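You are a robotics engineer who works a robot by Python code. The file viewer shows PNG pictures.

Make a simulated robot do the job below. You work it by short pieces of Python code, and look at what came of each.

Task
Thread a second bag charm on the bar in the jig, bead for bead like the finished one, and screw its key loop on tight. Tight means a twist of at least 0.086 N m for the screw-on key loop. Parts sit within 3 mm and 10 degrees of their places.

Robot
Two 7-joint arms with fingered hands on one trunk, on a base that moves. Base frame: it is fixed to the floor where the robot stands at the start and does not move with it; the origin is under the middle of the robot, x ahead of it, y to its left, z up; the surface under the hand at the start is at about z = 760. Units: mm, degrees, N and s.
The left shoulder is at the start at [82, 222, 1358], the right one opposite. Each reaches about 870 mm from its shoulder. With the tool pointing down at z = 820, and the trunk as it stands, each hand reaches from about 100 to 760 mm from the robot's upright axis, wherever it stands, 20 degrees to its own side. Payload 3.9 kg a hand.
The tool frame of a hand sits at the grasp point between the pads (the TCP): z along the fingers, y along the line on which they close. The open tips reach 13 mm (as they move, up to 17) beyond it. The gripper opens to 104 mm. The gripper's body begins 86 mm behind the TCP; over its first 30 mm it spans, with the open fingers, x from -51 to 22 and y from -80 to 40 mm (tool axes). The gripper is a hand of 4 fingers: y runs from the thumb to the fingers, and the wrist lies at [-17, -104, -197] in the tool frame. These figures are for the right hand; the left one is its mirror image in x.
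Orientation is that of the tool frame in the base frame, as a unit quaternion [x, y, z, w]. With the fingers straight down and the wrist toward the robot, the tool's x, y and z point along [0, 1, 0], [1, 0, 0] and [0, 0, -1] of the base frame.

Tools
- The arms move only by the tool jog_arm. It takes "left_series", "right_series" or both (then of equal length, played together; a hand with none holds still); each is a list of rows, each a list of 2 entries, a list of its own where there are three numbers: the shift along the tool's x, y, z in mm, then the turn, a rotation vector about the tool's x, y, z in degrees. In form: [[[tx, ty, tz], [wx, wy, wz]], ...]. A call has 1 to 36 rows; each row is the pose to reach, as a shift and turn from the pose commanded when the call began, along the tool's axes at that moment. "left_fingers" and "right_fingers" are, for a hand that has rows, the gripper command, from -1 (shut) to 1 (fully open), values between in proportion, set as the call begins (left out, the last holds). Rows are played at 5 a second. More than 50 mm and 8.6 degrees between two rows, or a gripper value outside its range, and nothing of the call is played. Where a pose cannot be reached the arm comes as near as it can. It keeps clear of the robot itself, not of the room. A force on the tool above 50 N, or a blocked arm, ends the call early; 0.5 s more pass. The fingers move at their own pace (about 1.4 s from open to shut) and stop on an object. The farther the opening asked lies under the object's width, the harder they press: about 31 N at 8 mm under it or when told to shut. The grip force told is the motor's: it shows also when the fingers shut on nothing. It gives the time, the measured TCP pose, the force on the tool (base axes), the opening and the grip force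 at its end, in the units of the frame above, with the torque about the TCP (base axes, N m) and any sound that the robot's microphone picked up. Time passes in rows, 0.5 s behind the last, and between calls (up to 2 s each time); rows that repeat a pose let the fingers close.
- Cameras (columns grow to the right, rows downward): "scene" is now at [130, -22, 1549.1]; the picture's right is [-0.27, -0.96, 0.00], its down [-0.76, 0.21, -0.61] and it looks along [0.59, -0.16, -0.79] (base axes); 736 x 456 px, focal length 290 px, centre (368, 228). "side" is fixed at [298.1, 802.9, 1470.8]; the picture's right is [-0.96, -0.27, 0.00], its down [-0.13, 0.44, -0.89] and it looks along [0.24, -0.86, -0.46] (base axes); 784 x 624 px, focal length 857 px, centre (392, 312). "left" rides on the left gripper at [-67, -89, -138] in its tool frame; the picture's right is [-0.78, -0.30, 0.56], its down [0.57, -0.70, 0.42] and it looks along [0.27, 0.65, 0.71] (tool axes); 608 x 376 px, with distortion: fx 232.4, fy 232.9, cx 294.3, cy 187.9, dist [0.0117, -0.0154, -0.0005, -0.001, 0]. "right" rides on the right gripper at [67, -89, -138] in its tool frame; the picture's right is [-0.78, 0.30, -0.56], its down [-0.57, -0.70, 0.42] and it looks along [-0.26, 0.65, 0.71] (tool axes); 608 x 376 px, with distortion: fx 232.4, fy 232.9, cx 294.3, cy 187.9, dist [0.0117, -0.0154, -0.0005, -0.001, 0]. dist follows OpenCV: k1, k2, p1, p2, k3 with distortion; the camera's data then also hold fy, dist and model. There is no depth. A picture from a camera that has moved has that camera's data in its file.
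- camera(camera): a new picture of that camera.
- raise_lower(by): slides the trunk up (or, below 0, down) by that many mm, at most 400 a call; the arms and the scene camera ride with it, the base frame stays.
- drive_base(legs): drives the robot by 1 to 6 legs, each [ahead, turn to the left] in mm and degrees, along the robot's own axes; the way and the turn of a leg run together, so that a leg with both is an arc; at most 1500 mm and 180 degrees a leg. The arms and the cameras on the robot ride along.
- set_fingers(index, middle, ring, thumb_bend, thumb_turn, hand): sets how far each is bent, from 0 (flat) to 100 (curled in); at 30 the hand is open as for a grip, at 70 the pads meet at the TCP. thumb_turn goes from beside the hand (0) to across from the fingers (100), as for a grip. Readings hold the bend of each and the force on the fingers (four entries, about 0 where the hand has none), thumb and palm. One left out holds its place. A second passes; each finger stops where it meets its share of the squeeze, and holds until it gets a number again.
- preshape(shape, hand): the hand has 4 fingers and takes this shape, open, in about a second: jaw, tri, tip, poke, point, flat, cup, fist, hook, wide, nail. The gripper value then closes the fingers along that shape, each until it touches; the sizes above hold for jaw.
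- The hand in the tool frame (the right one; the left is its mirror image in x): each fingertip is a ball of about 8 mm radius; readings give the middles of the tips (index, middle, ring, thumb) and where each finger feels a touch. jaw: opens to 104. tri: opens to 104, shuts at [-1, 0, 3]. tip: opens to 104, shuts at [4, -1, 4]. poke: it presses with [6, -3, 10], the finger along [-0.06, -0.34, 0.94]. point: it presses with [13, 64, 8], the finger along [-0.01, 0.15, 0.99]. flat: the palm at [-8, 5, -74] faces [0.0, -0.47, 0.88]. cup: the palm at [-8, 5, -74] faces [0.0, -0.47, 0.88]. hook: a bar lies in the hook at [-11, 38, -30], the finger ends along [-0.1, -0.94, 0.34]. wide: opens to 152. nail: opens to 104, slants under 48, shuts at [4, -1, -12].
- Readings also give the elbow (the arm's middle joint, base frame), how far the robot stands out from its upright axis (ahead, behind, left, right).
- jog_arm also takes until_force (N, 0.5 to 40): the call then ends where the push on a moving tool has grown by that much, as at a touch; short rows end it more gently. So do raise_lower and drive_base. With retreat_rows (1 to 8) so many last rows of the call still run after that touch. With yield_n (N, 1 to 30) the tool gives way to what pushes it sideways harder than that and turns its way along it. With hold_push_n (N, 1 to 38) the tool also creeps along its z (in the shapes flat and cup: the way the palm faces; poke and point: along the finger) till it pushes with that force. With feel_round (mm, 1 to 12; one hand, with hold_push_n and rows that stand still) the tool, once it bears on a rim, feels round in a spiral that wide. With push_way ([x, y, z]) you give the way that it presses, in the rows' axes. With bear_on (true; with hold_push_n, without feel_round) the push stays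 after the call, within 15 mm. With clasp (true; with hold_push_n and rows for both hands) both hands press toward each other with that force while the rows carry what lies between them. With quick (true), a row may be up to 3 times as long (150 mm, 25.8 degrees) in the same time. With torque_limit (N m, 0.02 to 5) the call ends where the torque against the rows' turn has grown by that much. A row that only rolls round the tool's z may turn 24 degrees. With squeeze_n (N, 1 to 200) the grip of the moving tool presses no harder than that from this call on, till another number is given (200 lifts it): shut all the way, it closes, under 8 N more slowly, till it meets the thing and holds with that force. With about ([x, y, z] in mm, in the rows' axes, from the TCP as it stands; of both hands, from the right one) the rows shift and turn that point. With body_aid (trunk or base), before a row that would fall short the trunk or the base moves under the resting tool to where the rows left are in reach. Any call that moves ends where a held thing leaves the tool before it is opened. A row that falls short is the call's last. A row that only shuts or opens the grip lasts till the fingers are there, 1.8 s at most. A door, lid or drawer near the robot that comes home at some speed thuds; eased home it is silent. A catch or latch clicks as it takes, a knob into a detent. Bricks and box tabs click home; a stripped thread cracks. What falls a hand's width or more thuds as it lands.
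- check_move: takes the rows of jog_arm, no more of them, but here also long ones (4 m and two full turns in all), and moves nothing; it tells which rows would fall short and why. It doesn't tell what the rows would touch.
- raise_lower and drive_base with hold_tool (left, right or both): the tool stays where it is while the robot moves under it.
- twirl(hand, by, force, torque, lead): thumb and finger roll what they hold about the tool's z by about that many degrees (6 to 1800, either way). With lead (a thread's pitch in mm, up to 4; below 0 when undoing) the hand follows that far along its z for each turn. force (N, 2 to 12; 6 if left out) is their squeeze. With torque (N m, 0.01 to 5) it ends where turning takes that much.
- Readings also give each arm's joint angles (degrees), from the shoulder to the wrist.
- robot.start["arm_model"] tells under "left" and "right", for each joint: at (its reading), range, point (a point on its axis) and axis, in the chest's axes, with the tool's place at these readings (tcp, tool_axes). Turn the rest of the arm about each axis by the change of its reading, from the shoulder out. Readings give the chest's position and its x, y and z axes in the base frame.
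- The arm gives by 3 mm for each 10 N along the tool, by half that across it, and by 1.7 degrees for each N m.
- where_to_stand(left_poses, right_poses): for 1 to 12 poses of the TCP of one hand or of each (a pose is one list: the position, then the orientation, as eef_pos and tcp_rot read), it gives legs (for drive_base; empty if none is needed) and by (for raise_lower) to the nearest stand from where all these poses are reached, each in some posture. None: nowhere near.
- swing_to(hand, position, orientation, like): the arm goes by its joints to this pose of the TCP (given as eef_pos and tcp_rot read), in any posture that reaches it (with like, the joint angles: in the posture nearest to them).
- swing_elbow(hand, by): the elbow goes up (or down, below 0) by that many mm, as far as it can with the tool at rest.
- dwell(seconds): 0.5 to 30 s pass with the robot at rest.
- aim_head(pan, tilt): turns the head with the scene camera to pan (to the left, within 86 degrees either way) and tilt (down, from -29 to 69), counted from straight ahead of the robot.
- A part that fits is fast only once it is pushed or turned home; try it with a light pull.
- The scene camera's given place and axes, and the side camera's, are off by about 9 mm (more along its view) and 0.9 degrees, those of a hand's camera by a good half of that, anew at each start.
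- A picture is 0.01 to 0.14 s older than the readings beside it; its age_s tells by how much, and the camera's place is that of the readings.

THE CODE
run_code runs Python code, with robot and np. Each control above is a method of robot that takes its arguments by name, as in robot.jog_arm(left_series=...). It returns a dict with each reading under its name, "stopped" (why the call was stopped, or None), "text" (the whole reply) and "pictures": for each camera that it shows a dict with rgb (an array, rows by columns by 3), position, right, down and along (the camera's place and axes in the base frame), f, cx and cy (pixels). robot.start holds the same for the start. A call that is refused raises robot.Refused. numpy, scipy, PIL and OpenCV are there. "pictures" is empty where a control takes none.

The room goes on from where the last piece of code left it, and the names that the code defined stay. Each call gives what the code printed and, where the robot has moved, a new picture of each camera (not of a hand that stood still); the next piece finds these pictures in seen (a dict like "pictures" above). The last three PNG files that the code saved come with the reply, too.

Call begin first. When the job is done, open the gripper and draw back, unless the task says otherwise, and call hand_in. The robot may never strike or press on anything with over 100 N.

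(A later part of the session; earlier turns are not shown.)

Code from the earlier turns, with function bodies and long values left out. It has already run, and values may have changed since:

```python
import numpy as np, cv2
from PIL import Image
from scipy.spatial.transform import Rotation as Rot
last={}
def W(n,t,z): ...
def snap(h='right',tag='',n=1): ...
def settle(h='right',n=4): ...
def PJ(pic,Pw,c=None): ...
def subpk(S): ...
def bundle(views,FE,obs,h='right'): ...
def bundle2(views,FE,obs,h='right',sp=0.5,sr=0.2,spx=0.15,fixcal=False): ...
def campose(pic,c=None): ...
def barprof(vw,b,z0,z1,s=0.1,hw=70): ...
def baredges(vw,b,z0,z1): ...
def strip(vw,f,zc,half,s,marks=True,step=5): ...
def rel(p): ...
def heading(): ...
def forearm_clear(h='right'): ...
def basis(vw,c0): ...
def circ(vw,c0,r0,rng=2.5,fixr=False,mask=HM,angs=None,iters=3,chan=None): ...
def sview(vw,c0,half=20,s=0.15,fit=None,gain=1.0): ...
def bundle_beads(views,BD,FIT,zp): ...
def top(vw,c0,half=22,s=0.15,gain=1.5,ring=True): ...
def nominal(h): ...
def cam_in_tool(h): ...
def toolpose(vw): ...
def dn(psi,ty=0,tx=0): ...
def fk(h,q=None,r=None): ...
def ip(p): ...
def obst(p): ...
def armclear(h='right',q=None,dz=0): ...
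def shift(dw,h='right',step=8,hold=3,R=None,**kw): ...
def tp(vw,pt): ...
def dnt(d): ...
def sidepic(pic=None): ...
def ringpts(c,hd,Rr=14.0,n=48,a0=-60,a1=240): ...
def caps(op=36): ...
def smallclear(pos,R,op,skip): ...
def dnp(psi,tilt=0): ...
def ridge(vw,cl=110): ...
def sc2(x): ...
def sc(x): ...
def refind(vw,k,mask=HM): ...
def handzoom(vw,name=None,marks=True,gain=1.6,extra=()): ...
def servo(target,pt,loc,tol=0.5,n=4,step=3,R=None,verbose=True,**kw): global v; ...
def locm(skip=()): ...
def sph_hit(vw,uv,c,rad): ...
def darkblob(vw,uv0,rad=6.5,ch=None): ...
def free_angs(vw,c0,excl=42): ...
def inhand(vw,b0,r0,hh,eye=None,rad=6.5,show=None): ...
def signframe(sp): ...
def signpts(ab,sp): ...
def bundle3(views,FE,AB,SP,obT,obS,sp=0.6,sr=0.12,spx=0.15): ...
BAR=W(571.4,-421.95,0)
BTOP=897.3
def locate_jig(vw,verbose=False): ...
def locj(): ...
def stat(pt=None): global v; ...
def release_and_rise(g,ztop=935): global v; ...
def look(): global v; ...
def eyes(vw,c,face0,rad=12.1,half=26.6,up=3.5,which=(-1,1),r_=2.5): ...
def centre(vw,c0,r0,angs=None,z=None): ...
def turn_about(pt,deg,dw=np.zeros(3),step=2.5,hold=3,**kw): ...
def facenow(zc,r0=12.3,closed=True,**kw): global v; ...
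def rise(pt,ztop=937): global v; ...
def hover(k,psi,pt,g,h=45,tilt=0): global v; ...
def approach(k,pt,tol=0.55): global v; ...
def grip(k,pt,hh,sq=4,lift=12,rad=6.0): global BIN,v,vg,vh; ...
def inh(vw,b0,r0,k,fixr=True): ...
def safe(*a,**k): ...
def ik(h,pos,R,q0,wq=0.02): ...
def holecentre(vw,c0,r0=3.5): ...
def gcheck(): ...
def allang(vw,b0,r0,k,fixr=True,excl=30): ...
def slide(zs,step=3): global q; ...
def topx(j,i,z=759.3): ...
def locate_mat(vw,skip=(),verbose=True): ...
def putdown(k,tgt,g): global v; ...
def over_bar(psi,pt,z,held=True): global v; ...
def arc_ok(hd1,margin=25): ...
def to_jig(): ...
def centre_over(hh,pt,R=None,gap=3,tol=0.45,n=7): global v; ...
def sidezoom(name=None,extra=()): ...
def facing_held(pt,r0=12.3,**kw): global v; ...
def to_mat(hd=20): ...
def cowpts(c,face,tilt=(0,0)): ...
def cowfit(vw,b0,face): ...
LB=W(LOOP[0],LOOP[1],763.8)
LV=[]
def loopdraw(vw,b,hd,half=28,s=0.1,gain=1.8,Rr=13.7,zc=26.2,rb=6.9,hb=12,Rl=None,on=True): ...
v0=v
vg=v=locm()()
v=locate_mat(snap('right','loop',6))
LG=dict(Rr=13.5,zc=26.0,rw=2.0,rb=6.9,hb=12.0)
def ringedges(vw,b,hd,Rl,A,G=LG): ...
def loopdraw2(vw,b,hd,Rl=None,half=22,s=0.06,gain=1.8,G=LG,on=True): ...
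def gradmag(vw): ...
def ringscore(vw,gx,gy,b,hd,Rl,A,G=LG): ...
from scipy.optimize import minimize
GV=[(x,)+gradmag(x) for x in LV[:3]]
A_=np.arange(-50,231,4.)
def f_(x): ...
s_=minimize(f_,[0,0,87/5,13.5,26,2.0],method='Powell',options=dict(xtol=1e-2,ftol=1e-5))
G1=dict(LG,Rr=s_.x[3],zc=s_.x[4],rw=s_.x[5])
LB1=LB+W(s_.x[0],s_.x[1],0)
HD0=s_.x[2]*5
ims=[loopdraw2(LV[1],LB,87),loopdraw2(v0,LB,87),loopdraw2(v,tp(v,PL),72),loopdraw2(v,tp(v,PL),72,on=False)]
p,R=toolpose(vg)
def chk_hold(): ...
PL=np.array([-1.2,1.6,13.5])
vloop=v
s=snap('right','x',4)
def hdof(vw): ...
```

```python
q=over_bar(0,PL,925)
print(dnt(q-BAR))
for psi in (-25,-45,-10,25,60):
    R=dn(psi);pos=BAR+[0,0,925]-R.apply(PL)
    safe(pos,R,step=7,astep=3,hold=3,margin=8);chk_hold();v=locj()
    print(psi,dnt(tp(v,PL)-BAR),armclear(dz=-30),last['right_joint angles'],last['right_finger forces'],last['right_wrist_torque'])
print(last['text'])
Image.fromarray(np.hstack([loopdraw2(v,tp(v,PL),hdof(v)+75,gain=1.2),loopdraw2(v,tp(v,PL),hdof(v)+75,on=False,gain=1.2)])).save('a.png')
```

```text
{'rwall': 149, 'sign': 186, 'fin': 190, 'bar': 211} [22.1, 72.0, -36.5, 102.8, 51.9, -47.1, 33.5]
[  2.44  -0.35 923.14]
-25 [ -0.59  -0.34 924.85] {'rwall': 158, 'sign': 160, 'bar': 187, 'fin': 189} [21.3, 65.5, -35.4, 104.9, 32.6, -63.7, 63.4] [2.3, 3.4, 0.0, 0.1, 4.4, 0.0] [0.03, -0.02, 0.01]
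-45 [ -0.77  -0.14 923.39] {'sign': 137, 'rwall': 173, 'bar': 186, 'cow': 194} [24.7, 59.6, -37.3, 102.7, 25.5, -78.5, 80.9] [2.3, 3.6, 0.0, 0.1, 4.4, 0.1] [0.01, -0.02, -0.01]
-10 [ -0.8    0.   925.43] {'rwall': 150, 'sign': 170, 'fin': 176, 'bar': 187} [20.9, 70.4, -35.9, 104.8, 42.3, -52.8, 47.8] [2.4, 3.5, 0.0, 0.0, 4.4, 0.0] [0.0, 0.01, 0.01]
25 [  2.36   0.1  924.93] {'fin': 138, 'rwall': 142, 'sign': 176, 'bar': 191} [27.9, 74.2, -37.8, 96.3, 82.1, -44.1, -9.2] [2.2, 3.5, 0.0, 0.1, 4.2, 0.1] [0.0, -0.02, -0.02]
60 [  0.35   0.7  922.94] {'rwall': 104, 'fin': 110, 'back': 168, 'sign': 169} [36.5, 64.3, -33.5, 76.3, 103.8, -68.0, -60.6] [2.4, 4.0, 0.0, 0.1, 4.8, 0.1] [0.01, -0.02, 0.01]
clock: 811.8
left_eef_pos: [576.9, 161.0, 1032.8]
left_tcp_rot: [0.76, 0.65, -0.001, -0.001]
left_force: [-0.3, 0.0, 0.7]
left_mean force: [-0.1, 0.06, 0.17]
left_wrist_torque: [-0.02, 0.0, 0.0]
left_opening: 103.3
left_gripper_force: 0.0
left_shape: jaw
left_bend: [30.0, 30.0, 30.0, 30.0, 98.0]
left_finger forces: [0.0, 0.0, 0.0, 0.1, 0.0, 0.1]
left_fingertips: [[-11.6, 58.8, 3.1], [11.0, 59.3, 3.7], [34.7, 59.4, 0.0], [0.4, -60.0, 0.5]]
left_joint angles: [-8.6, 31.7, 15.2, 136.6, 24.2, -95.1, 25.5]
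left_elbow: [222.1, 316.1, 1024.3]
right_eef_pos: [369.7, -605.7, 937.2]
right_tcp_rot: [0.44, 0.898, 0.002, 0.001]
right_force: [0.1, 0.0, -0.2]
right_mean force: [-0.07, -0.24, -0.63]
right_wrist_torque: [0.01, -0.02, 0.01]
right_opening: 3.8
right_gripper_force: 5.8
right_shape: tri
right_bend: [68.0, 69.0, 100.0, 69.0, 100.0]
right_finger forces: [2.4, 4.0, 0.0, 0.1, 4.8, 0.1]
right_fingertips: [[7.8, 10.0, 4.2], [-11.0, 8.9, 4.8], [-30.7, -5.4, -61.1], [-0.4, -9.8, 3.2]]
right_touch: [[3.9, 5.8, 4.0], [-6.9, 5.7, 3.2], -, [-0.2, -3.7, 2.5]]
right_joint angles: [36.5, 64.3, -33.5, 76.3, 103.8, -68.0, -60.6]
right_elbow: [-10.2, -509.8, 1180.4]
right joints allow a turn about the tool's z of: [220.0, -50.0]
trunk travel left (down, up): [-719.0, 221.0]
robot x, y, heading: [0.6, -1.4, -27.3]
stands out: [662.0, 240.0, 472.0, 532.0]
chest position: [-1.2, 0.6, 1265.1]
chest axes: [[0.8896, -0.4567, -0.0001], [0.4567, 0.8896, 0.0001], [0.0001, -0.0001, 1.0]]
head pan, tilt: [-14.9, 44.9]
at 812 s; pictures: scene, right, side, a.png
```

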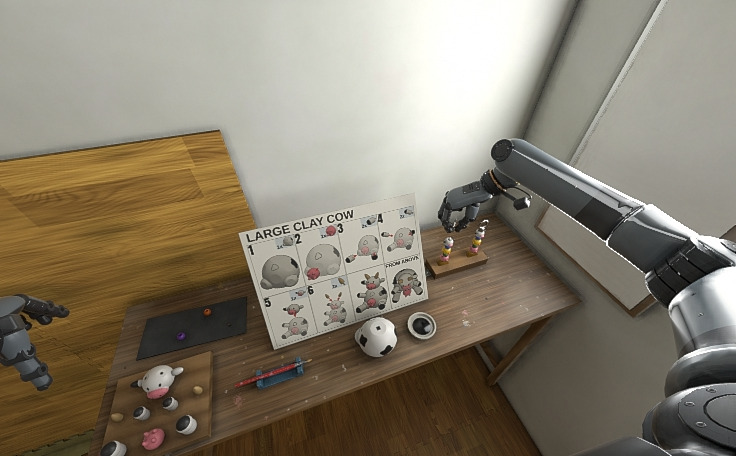

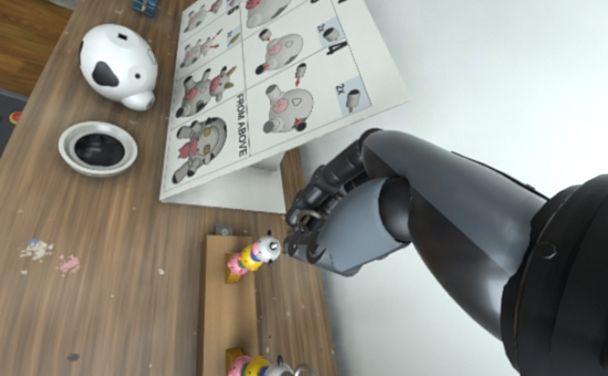

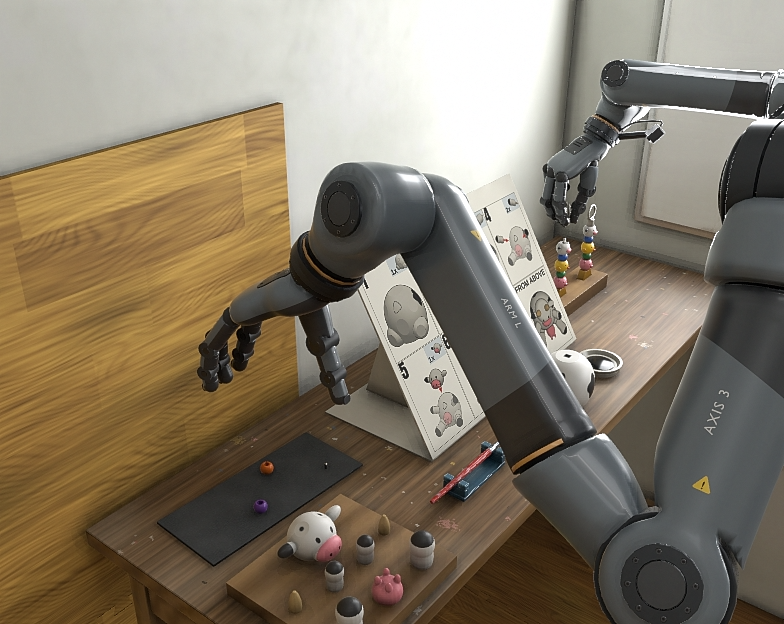

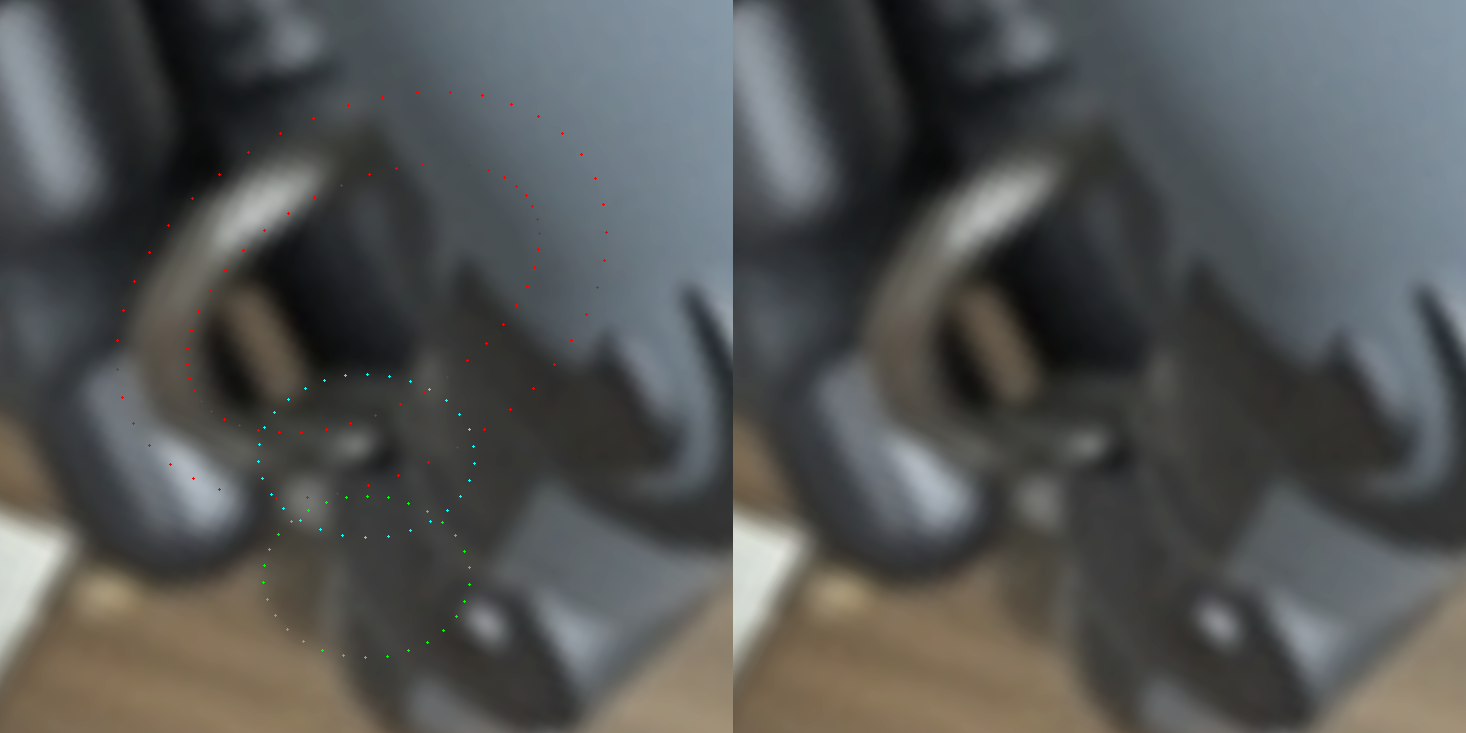

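```python
R=dn(75);pos=BAR+[0,0,915]-R.apply(PL)
safe(pos,R,step=5,astep=3,hold=3,margin=8,skip=('bar',));chk_hold();v=locj()
print(armclear(dz=-20),last['right_joint angles'],last["right joints allow a turn about the tool's z of"])
centre_over(0,PL,gap=3,tol=0.35,n=9)
q=stat(PL);print(last['right_touch'])
im=loopdraw2(v,tp(v,PL),hdof(v)+75,gain=1.3,half=30,s=0.07)
Image.fromarray(im).save('c.png');handzoom(v,'a.png',gain=1.3,extra=[BAR+[0,0,BTOP],BAR+[0,0,890]]);sidezoom('b.png')
```

```text
{'rwall': 100, 'fin': 106, 'back': 143, 'sign': 160} [42.6, 58.2, -34.9, 64.7, 104.5, -79.6, -77.5] [240.0, -30.0]
  err [-0.24  0.16 -0.17]
off [-0.24  0.17] z 900.15 F [-0.02, -0.07, -0.33] fingers [2.7, 3.3, 0.0, 0.1, 4.5, 0.0] None
[[3.8, 6.8, 2.9], [-7.5, 6.1, 4.1], None, [-0.3, -4.0, 2.9]]
at 815 s; pictures: scene, right, side, c.png, a.png, b.png
```

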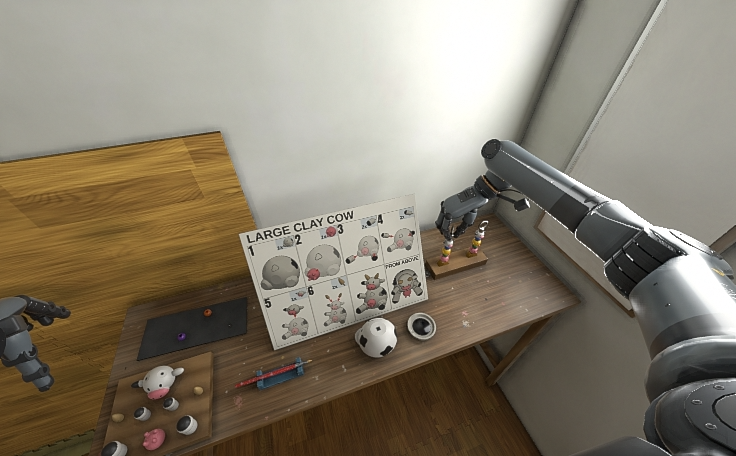

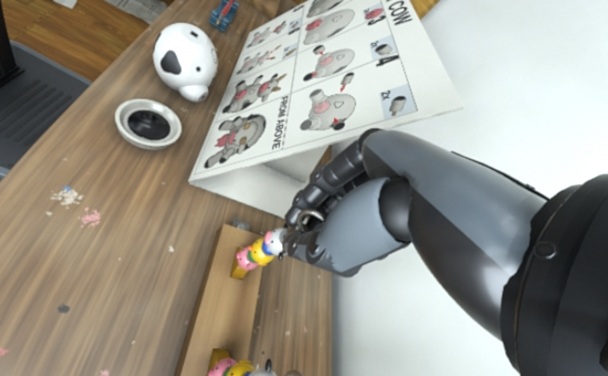

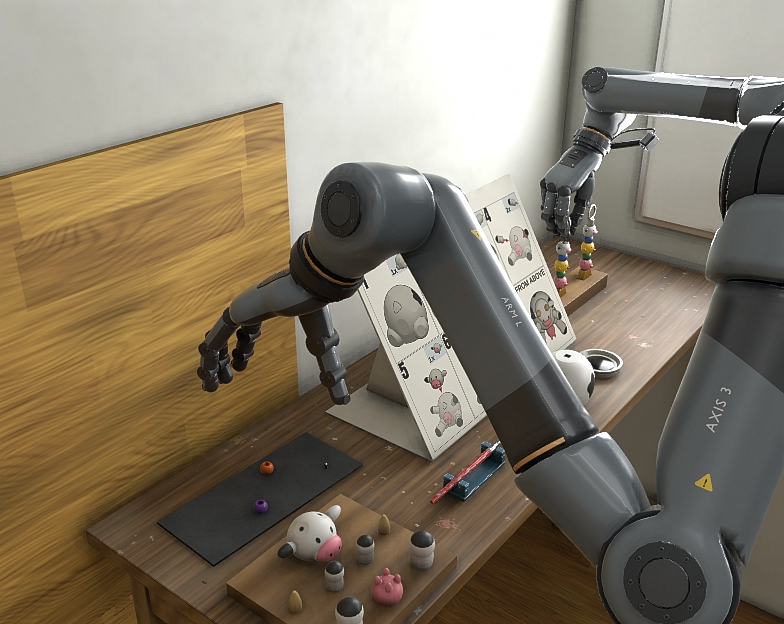

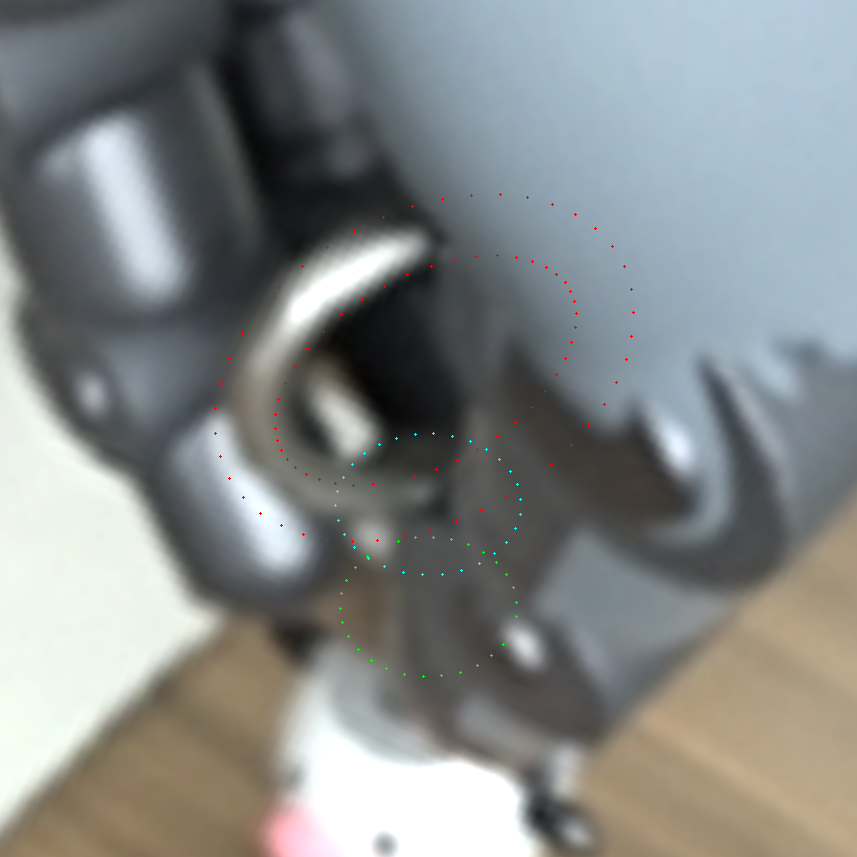

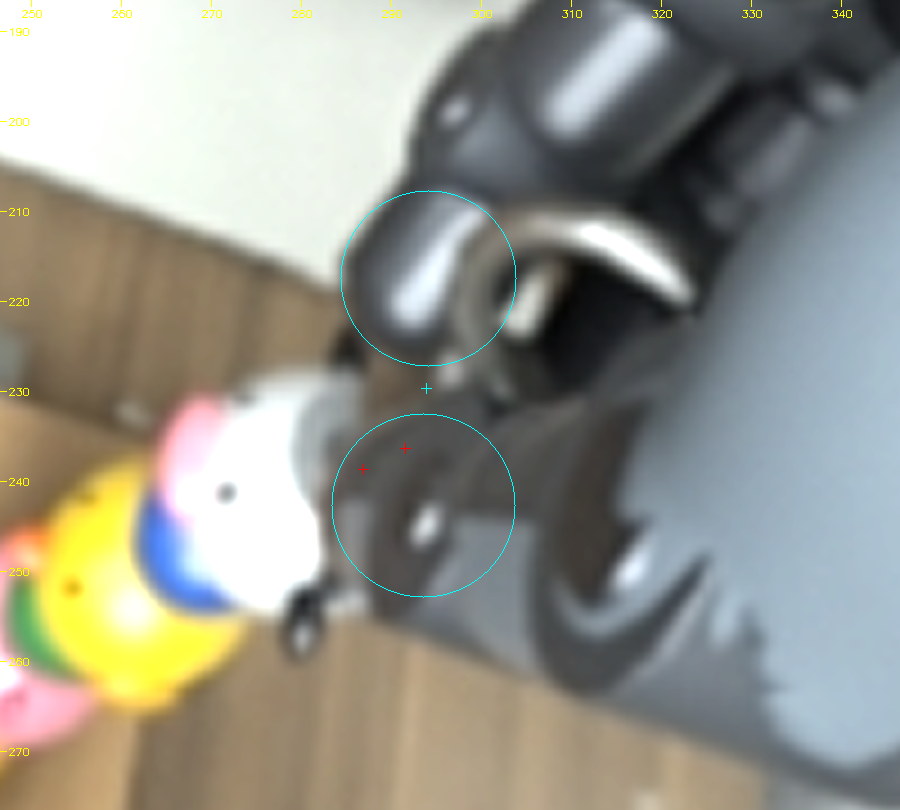

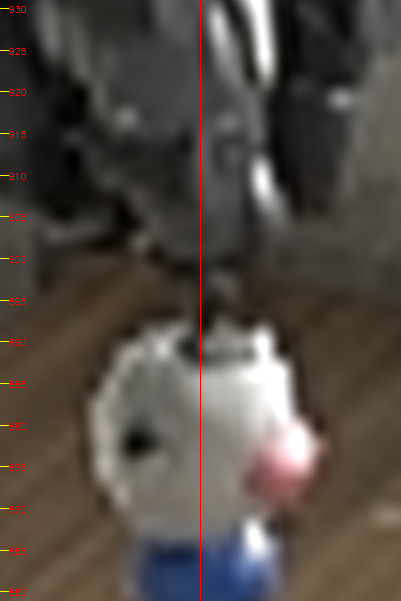

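```python
def lst():
    q=stat(PL);print('   T',last['right_wrist_torque'],'touch',last.get('right_touch'),[l for l in last['text'].split('\n') if 'sound' in l.lower() or 'heard' in l.lower()]);return q
r=shift(W(0.1,-0.1,-4.5),step=0.7,until_force=1.5);q=lst()
if not r['stopped']:
    e=BAR-q;e[2]=-2.5;e[:2]*=0.5
    r=shift(e,step=0.6,until_force=1.5);q=lst()
settle(n=3);q=lst()
Image.fromarray(loopdraw2(v,tp(v,PL),hdof(v)+75,gain=1.3,half=30,s=0.07)).save('c.png')
```

```text
off [0.51 0.83] z 896.77 F [0.14, 0.12, -0.2] fingers [2.3, 3.2, 0.0, 0.0, 3.8, 0.1] None
   T [-0.03, 0.0, 0.0] touch [[4.1, 6.4, 2.3], [-6.5, 5.2, 4.4], None, [0.1, -4.1, 2.2]] []
off [ 0.28 -0.23] z 894.22 F [0.33, -0.1, -0.1] fingers [2.3, 3.2, 0.0, 0.0, 3.8, 0.0] None
   T [0.02, 0.0, -0.01] touch [[3.9, 5.8, 2.9], [-6.8, 5.3, 3.6], None, [0.0, -4.2, 3.1]] []
off [ 0.3 -0.1] z 894.24 F [0.08, 0.06, 0.07] fingers [2.3, 3.2, 0.1, 0.0, 3.8, 0.0] None
   T [0.01, -0.03, 0.0] touch [[3.7, 6.4, 2.4], [-7.0, 5.7, 4.2], None, [0.2, -4.8, 2.3]] []
at 820 s; pictures: scene, right, side, c.png
```

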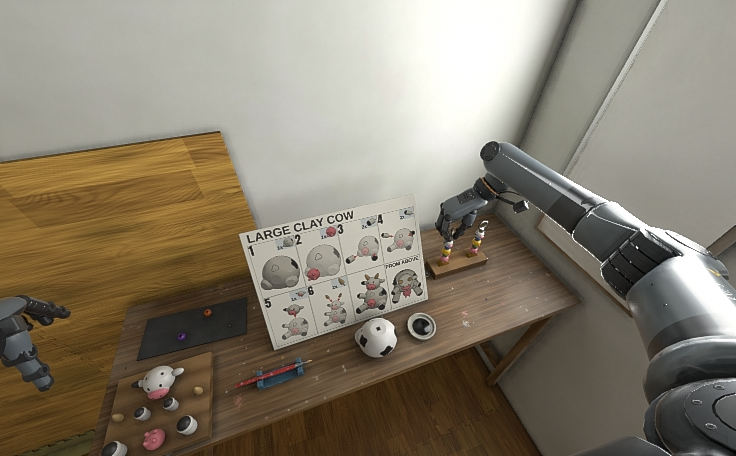

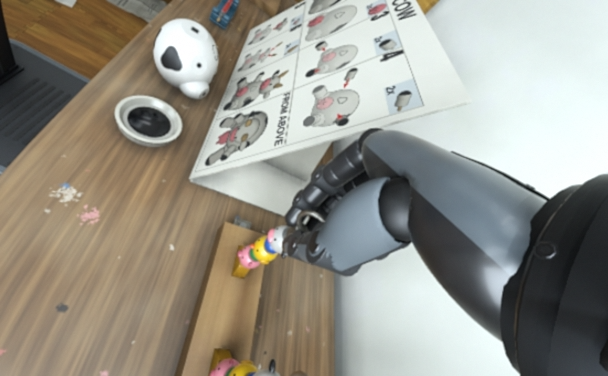

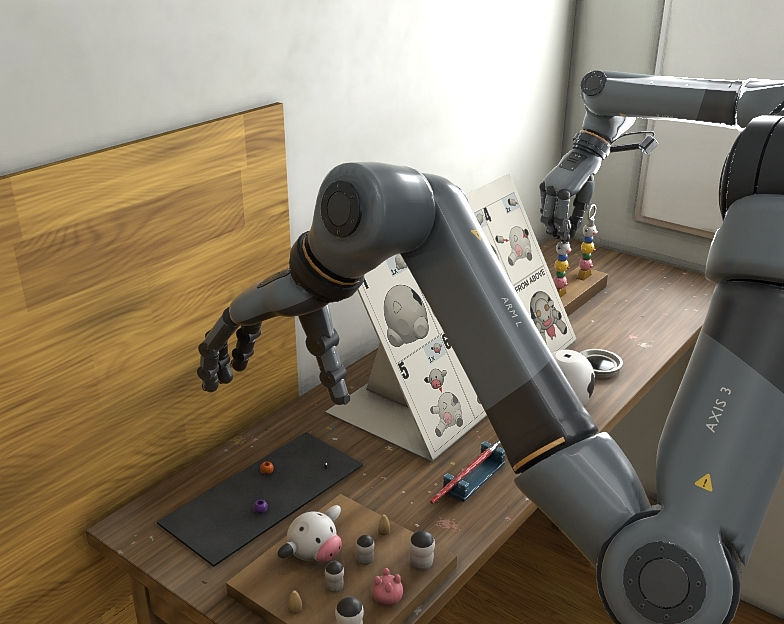

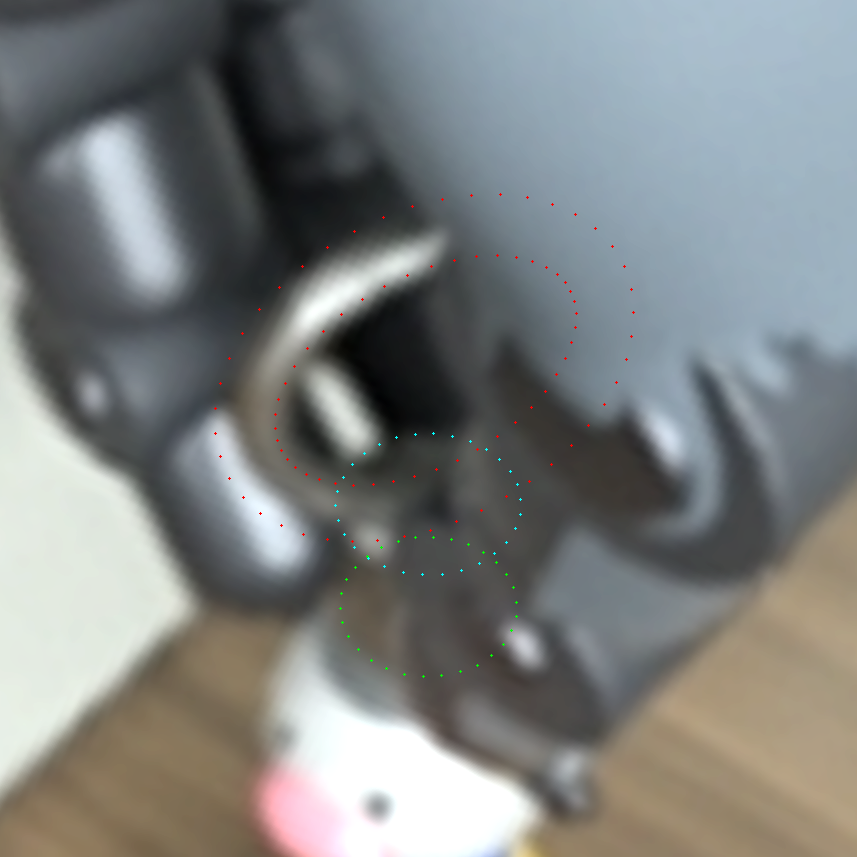

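```python
for i in range(3):
    e=BAR-q;e[2]=-1.2;e[:2]*=0.4
    r=shift(e,step=0.5,until_force=1.5);q=lst()
    if r['stopped'] or last['right_mean force'][2]>0.8: break
settle(n=3);q=lst()
Image.fromarray(loopdraw2(v,tp(v,PL),hdof(v)+75,gain=1.3,half=30,s=0.07)).save('c.png')
```

```text
off [0.58 0.1 ] z 892.27 F [-0.04, 0.35, -0.06] fingers [2.3, 3.1, 0.0, 0.0, 4.1, 0.0] None
   T [0.01, -0.02, 0.0] touch [[3.9, 6.0, 3.8], [-6.7, 5.5, 4.5], None, [-0.4, -4.2, 3.7]] []
STOP stopped in row 5 (right hand): the force on the tool changed by as much as was asked; the commanded pose now lies on the row's line, as far along as the tool got
off [-0.21 -0.21] z 890.57 F [-0.04, -0.26, 0.43] fingers [2.6, 3.2, 0.0, 0.1, 4.1, 0.0] STOPPED
   T [-0.04, -0.03, -0.03] touch [[3.6, 5.9, 2.0], [-7.0, 4.3, 4.1], None, [0.8, -3.9, 2.9]] []
off [-0.23 -0.3 ] z 890.61 F [-0.04, 0.21, 0.42] fingers [2.6, 3.3, 0.1, 0.0, 4.0, 0.0] None
   T [-0.02, -0.03, -0.02] touch [[4.0, 6.6, 2.6], [-6.5, 4.8, 3.8], None, [0.0, -4.0, 3.2]] []
at 824 s; pictures: scene, right, side, c.png
```

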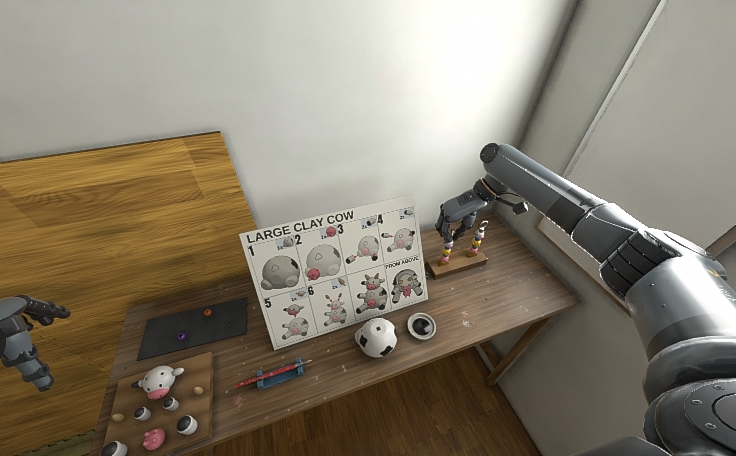

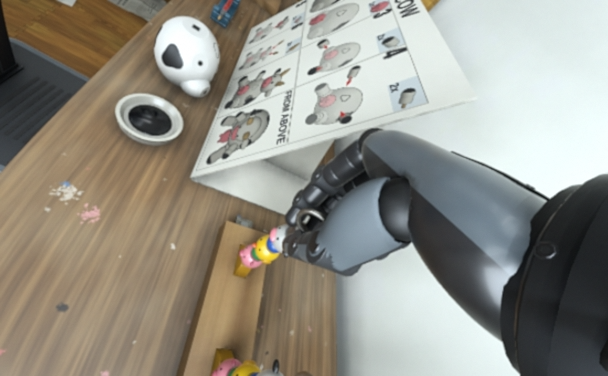

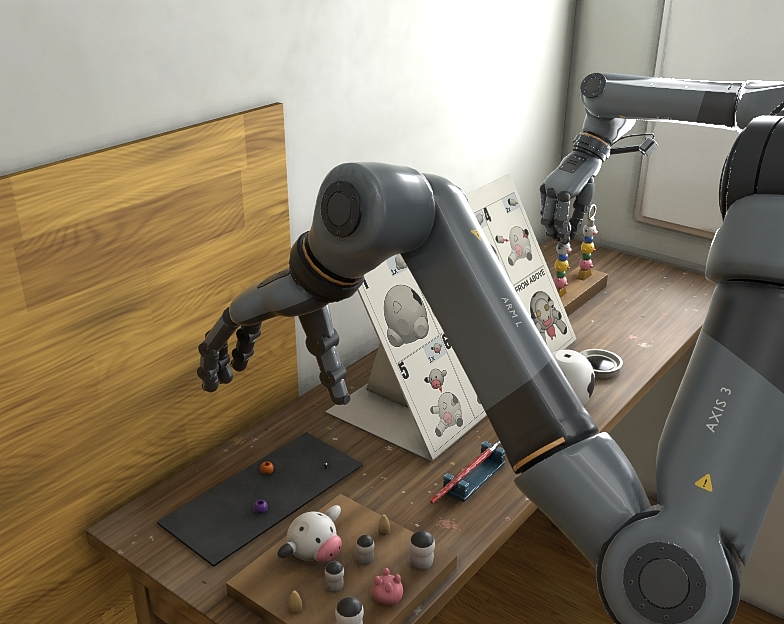

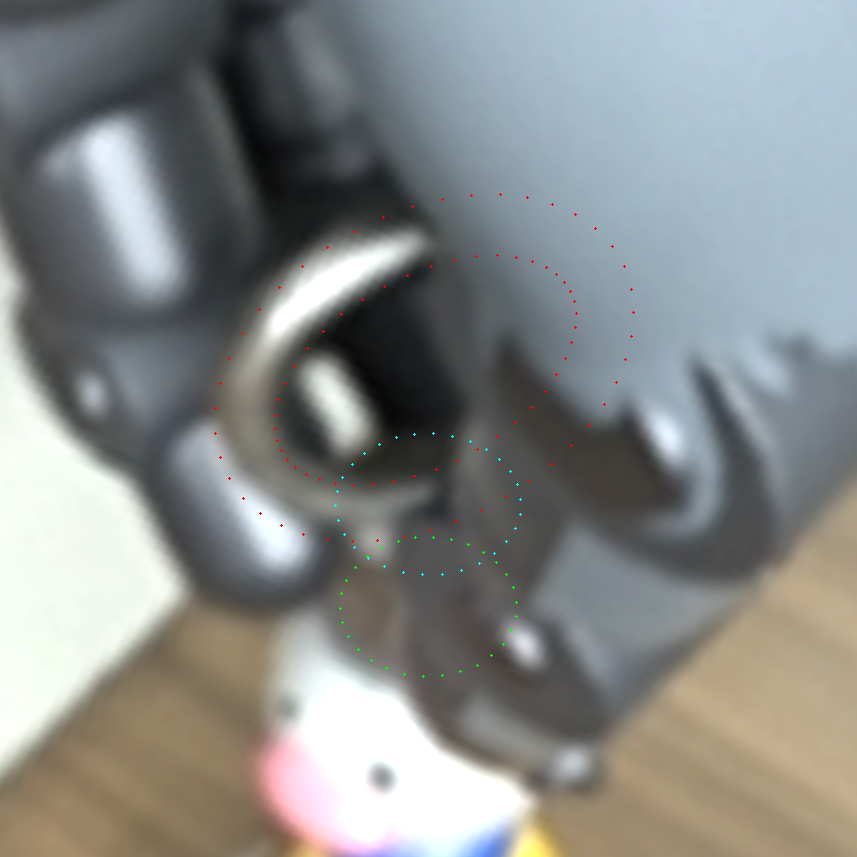

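```python
def cowface(vw):
    c0=BAR+[0,0,879.8];o,_=campose(vw);d=dnt(o-c0);az=np.degrees(np.arctan2(d[1],d[0]))%360
    return eyes(vw,c0,178,half=25.1,up=4.1,r_=2.3),round(az)
print(cowface(v))
vs0=v
r=turn_about(PL,-25,step=2,hold=2,hold_push_n=1.5,torque_limit=0.06);print(r['text'][:600])
q=lst();print(hdof(v),cowface(v))
Image.fromarray(np.hstack([loopdraw2(x,tp(x,PL),hdof(x)+75,gain=1.2,half=32,s=0.08) for x in (vs0,v)])).save('c.png')
```

```text
([(161.7, -0.4), (175.3, 3.5)], 217)
clock: 826.9
left_eef_pos: [576.8, 161.2, 1032.8]
left_tcp_rot: [0.76, 0.65, -0.001, -0.001]
left_force: [0.4, -0.2, -0.1]
left_mean force: [0.23, 0.02, 0.06]
left_wrist_torque: [-0.01, 0.02, 0.02]
left_opening: 103.3
left_gripper_force: 0.1
left_shape: jaw
left_bend: [30.0, 30.0, 30.0, 30.0, 98.0]
left_finger forces: [0.0, 0.1, 0.1, 0.0, 0.1, 0.0]
left_fingertips: [[-11.6, 58.8, 3.1], [11.0, 59.3, 3.7], [34.7, 59.4, 0.0], [0.4, -60.0, 0.5]]
left_joint angles: [-8.9, 31.5, 15.0, 136.5, 24.0, -94.6, 25.4]
left_elbow: [219.4, 314.9, 1026.1]
right_eef_pos: [367.8, -605.5, 904.5]
right_tcp_rot: [0
off [ 0.03 -1.29] z 890.09 F [0.22, 0.26, 1.69] fingers [2.7, 3.4, 0.0, 0.0, 3.8, 0.0] None
   T [-0.05, -0.02, 0.0] touch [[2.9, 7.4, 2.8], [-7.0, 5.8, 4.4], None, [-0.1, -3.7, 3.2]] []
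49.685981189811486 ([(177.4, 3.8), (178.0, 3.5)], 193)
at 827 s; pictures: scene, right, side, c.png
```

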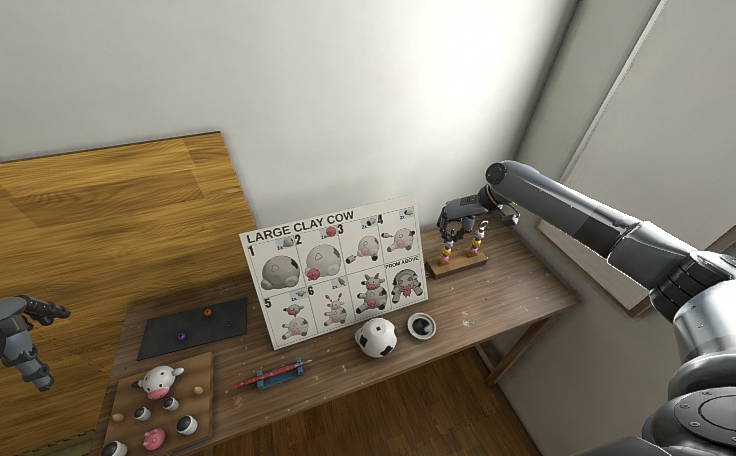

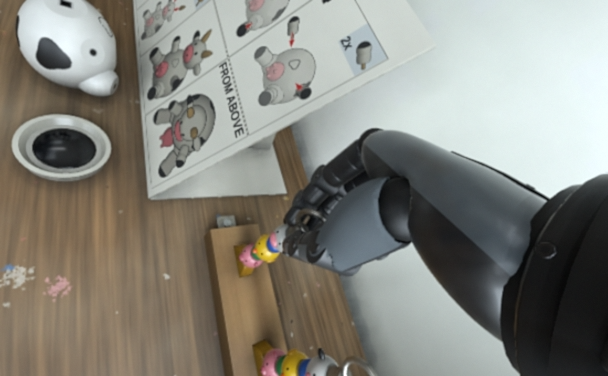

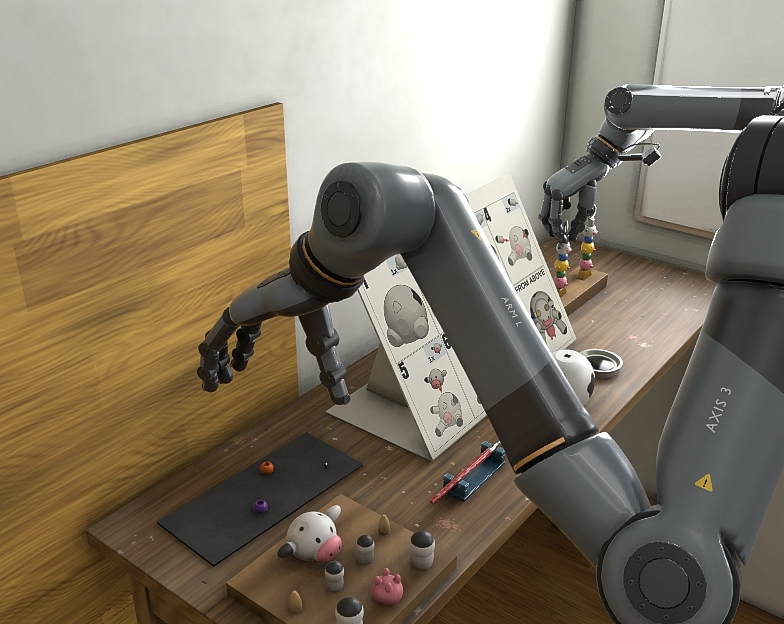

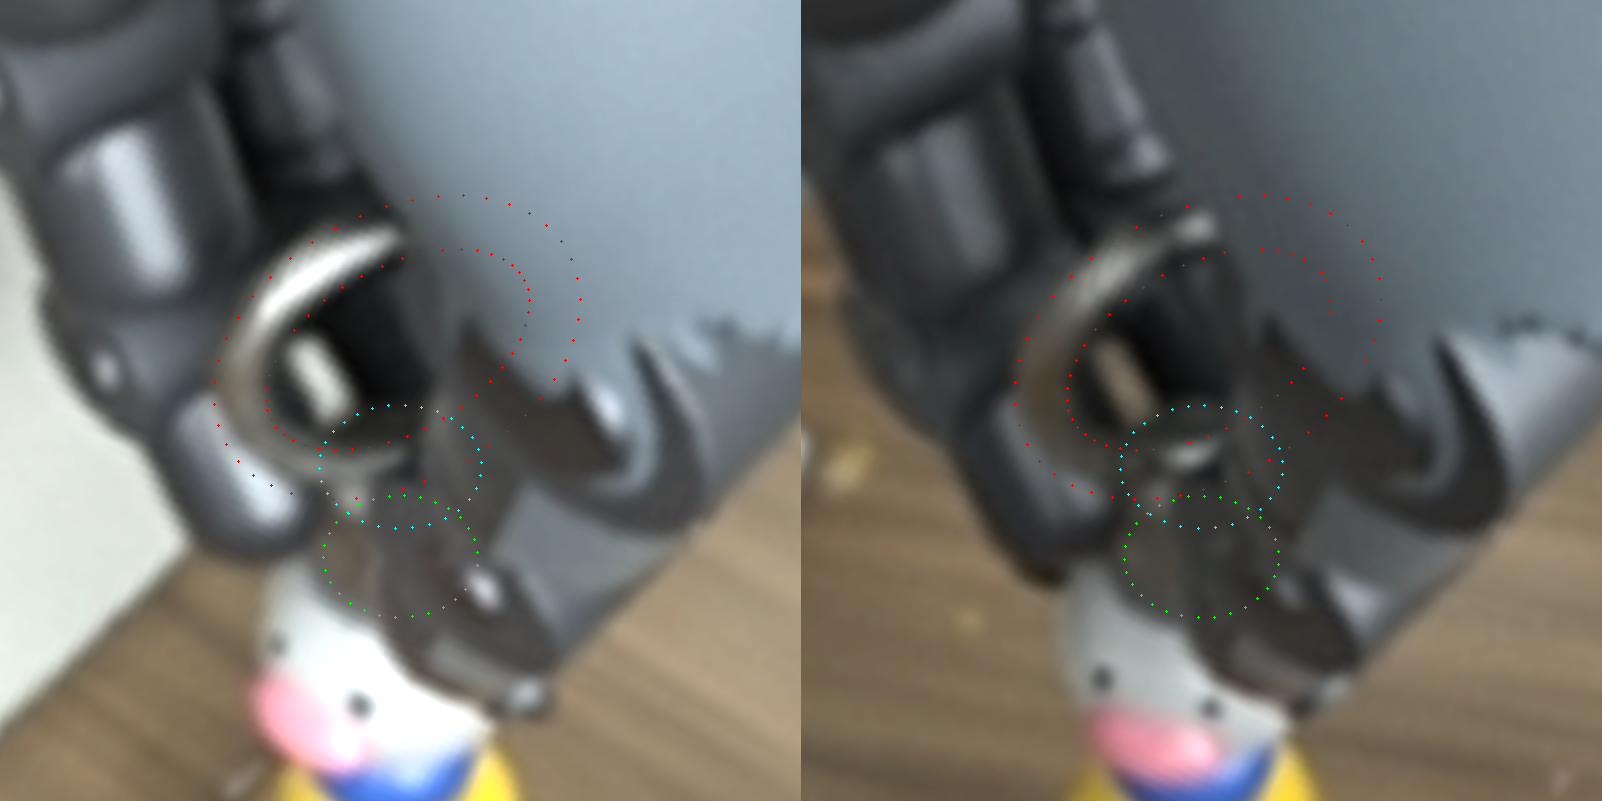

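```python
def seg(deg,push=1.5,tl=0.06,step=2):
    global q
    e=BAR-q;e[2]=0
    kw=dict(hold_push_n=push) if push else {}
    r=turn_about(PL,deg,dw=e*0.5,step=step,hold=2,torque_limit=tl,**kw)
    q=lst();print('   psi',round(hdof(v),1),'cow',cowface(v),armclear(),r['text'][r['text'].find('head pan'):][30:]);return r
vv=[]
for i in range(4):
    r=seg(-24);vv.append(v)
    if r['stopped']: break
ims=[loopdraw2(x,tp(x,PL),hdof(x)+75,gain=1.2,half=32,s=0.1) for x in vv]
Image.fromarray(np.hstack(ims)).save('c.png')
```

```text
off [-0.55 -0.52] z 890.03 F [0.34, 0.01, 1.55] fingers [2.8, 3.5, 0.0, 0.0, 4.1, 0.0] None
   T [-0.01, 0.0, 0.01] touch [[3.3, 6.5, 3.9], [-7.0, 5.8, 5.0], None, [0.6, -4.2, 3.1]] []
   psi 26.1 cow ([(174.1, 3.0), (164.7, 5.8)], 169) {'fin': 133, 'rwall': 139, 'sign': 173, 'bar': 187} 
off [-0.08 -0.73] z 889.48 F [0.19, 0.1, 1.3] fingers [2.9, 3.5, 0.0, 0.0, 4.3, 0.1] None
   T [0.01, -0.01, 0.01] touch [[3.2, 7.2, 3.7], [-6.7, 6.3, 3.5], None, [0.0, -4.6, 3.2]] []
   psi 2.1 cow ([(173.0, 3.4), (206.7, 0.4)], 145) {'rwall': 154, 'fin': 158, 'sign': 171, 'bar': 184} 
off [-0.21 -0.57] z 888.88 F [0.0, -0.77, 1.67] fingers [2.6, 3.5, 0.0, 0.0, 3.9, 0.0] None
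   T [-0.03, 0.01, 0.02] touch [[2.7, 7.4, 3.0], [-7.1, 5.7, 4.6], None, [0.7, -4.2, 1.7]] []
   psi -22.2 cow ([(165.9, 5.6), (160.5, 7.3)], 121) {'sign': 157, 'rwall': 168, 'fin': 180, 'bar': 182} 
off [-0.79 -1.06] z 888.9 F [-0.18, 0.1, 1.54] fingers [2.5, 3.5, 0.1, 0.0, 3.8, 0.1] None
   T [0.01, 0.02, -0.01] touch [[2.5, 6.2, 3.2], [-7.2, 5.1, 3.4], None, [0.5, -4.3, 1.8]] []
   psi -46.2 cow ([(190.0, 6.8), (143.8, 7.0)], 97) {'sign': 135, 'bar': 181, 'cow': 188, 'rwall': 189}
at 839 s; pictures: scene, right, side
```

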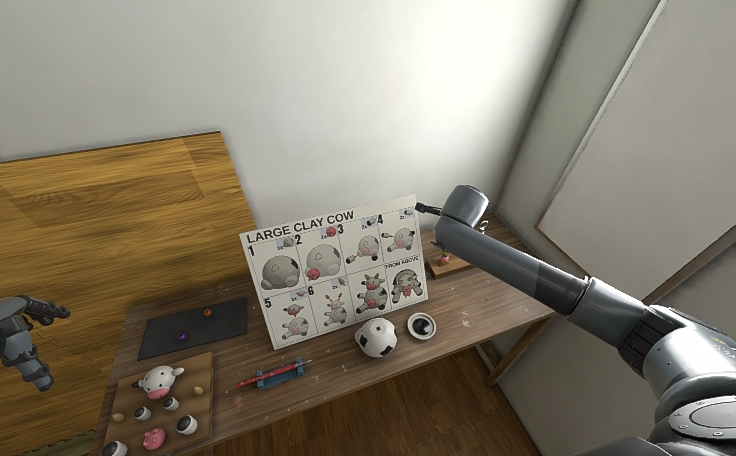

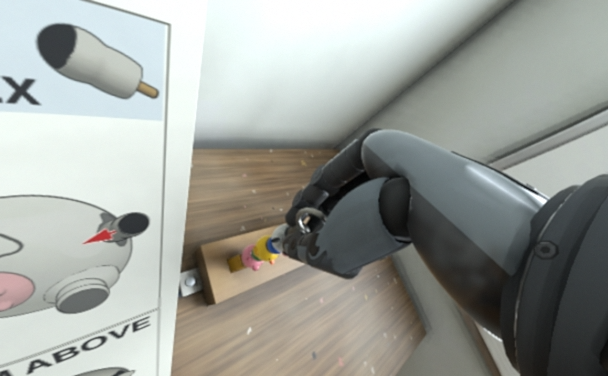

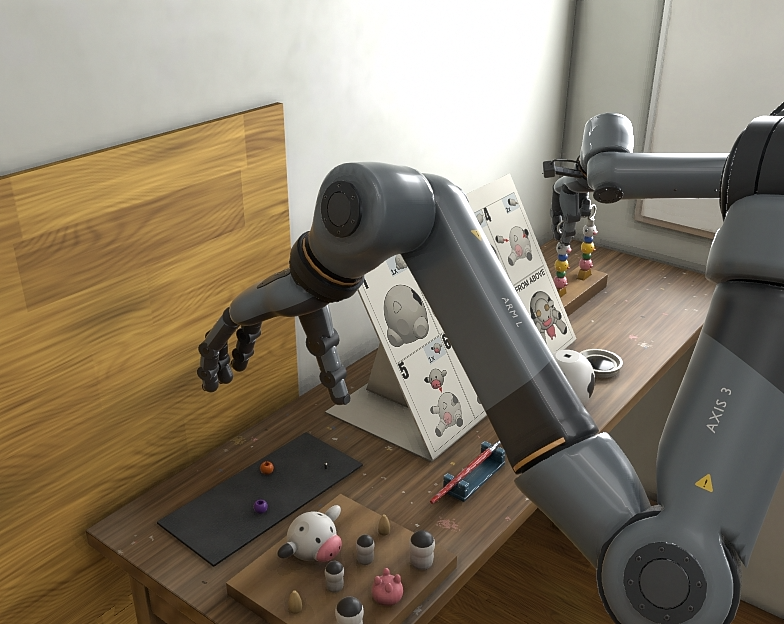

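```python
ims=[loopdraw2(x,tp(x,PL),hdof(x)+75,gain=1.2,half=32,s=0.1) for x in vv]
Image.fromarray(np.vstack([np.hstack(ims[:2]),np.hstack(ims[2:])])).save('a.png');sidezoom('b.png')
```

```text
at 839 s; pictures: a.png, b.png
```

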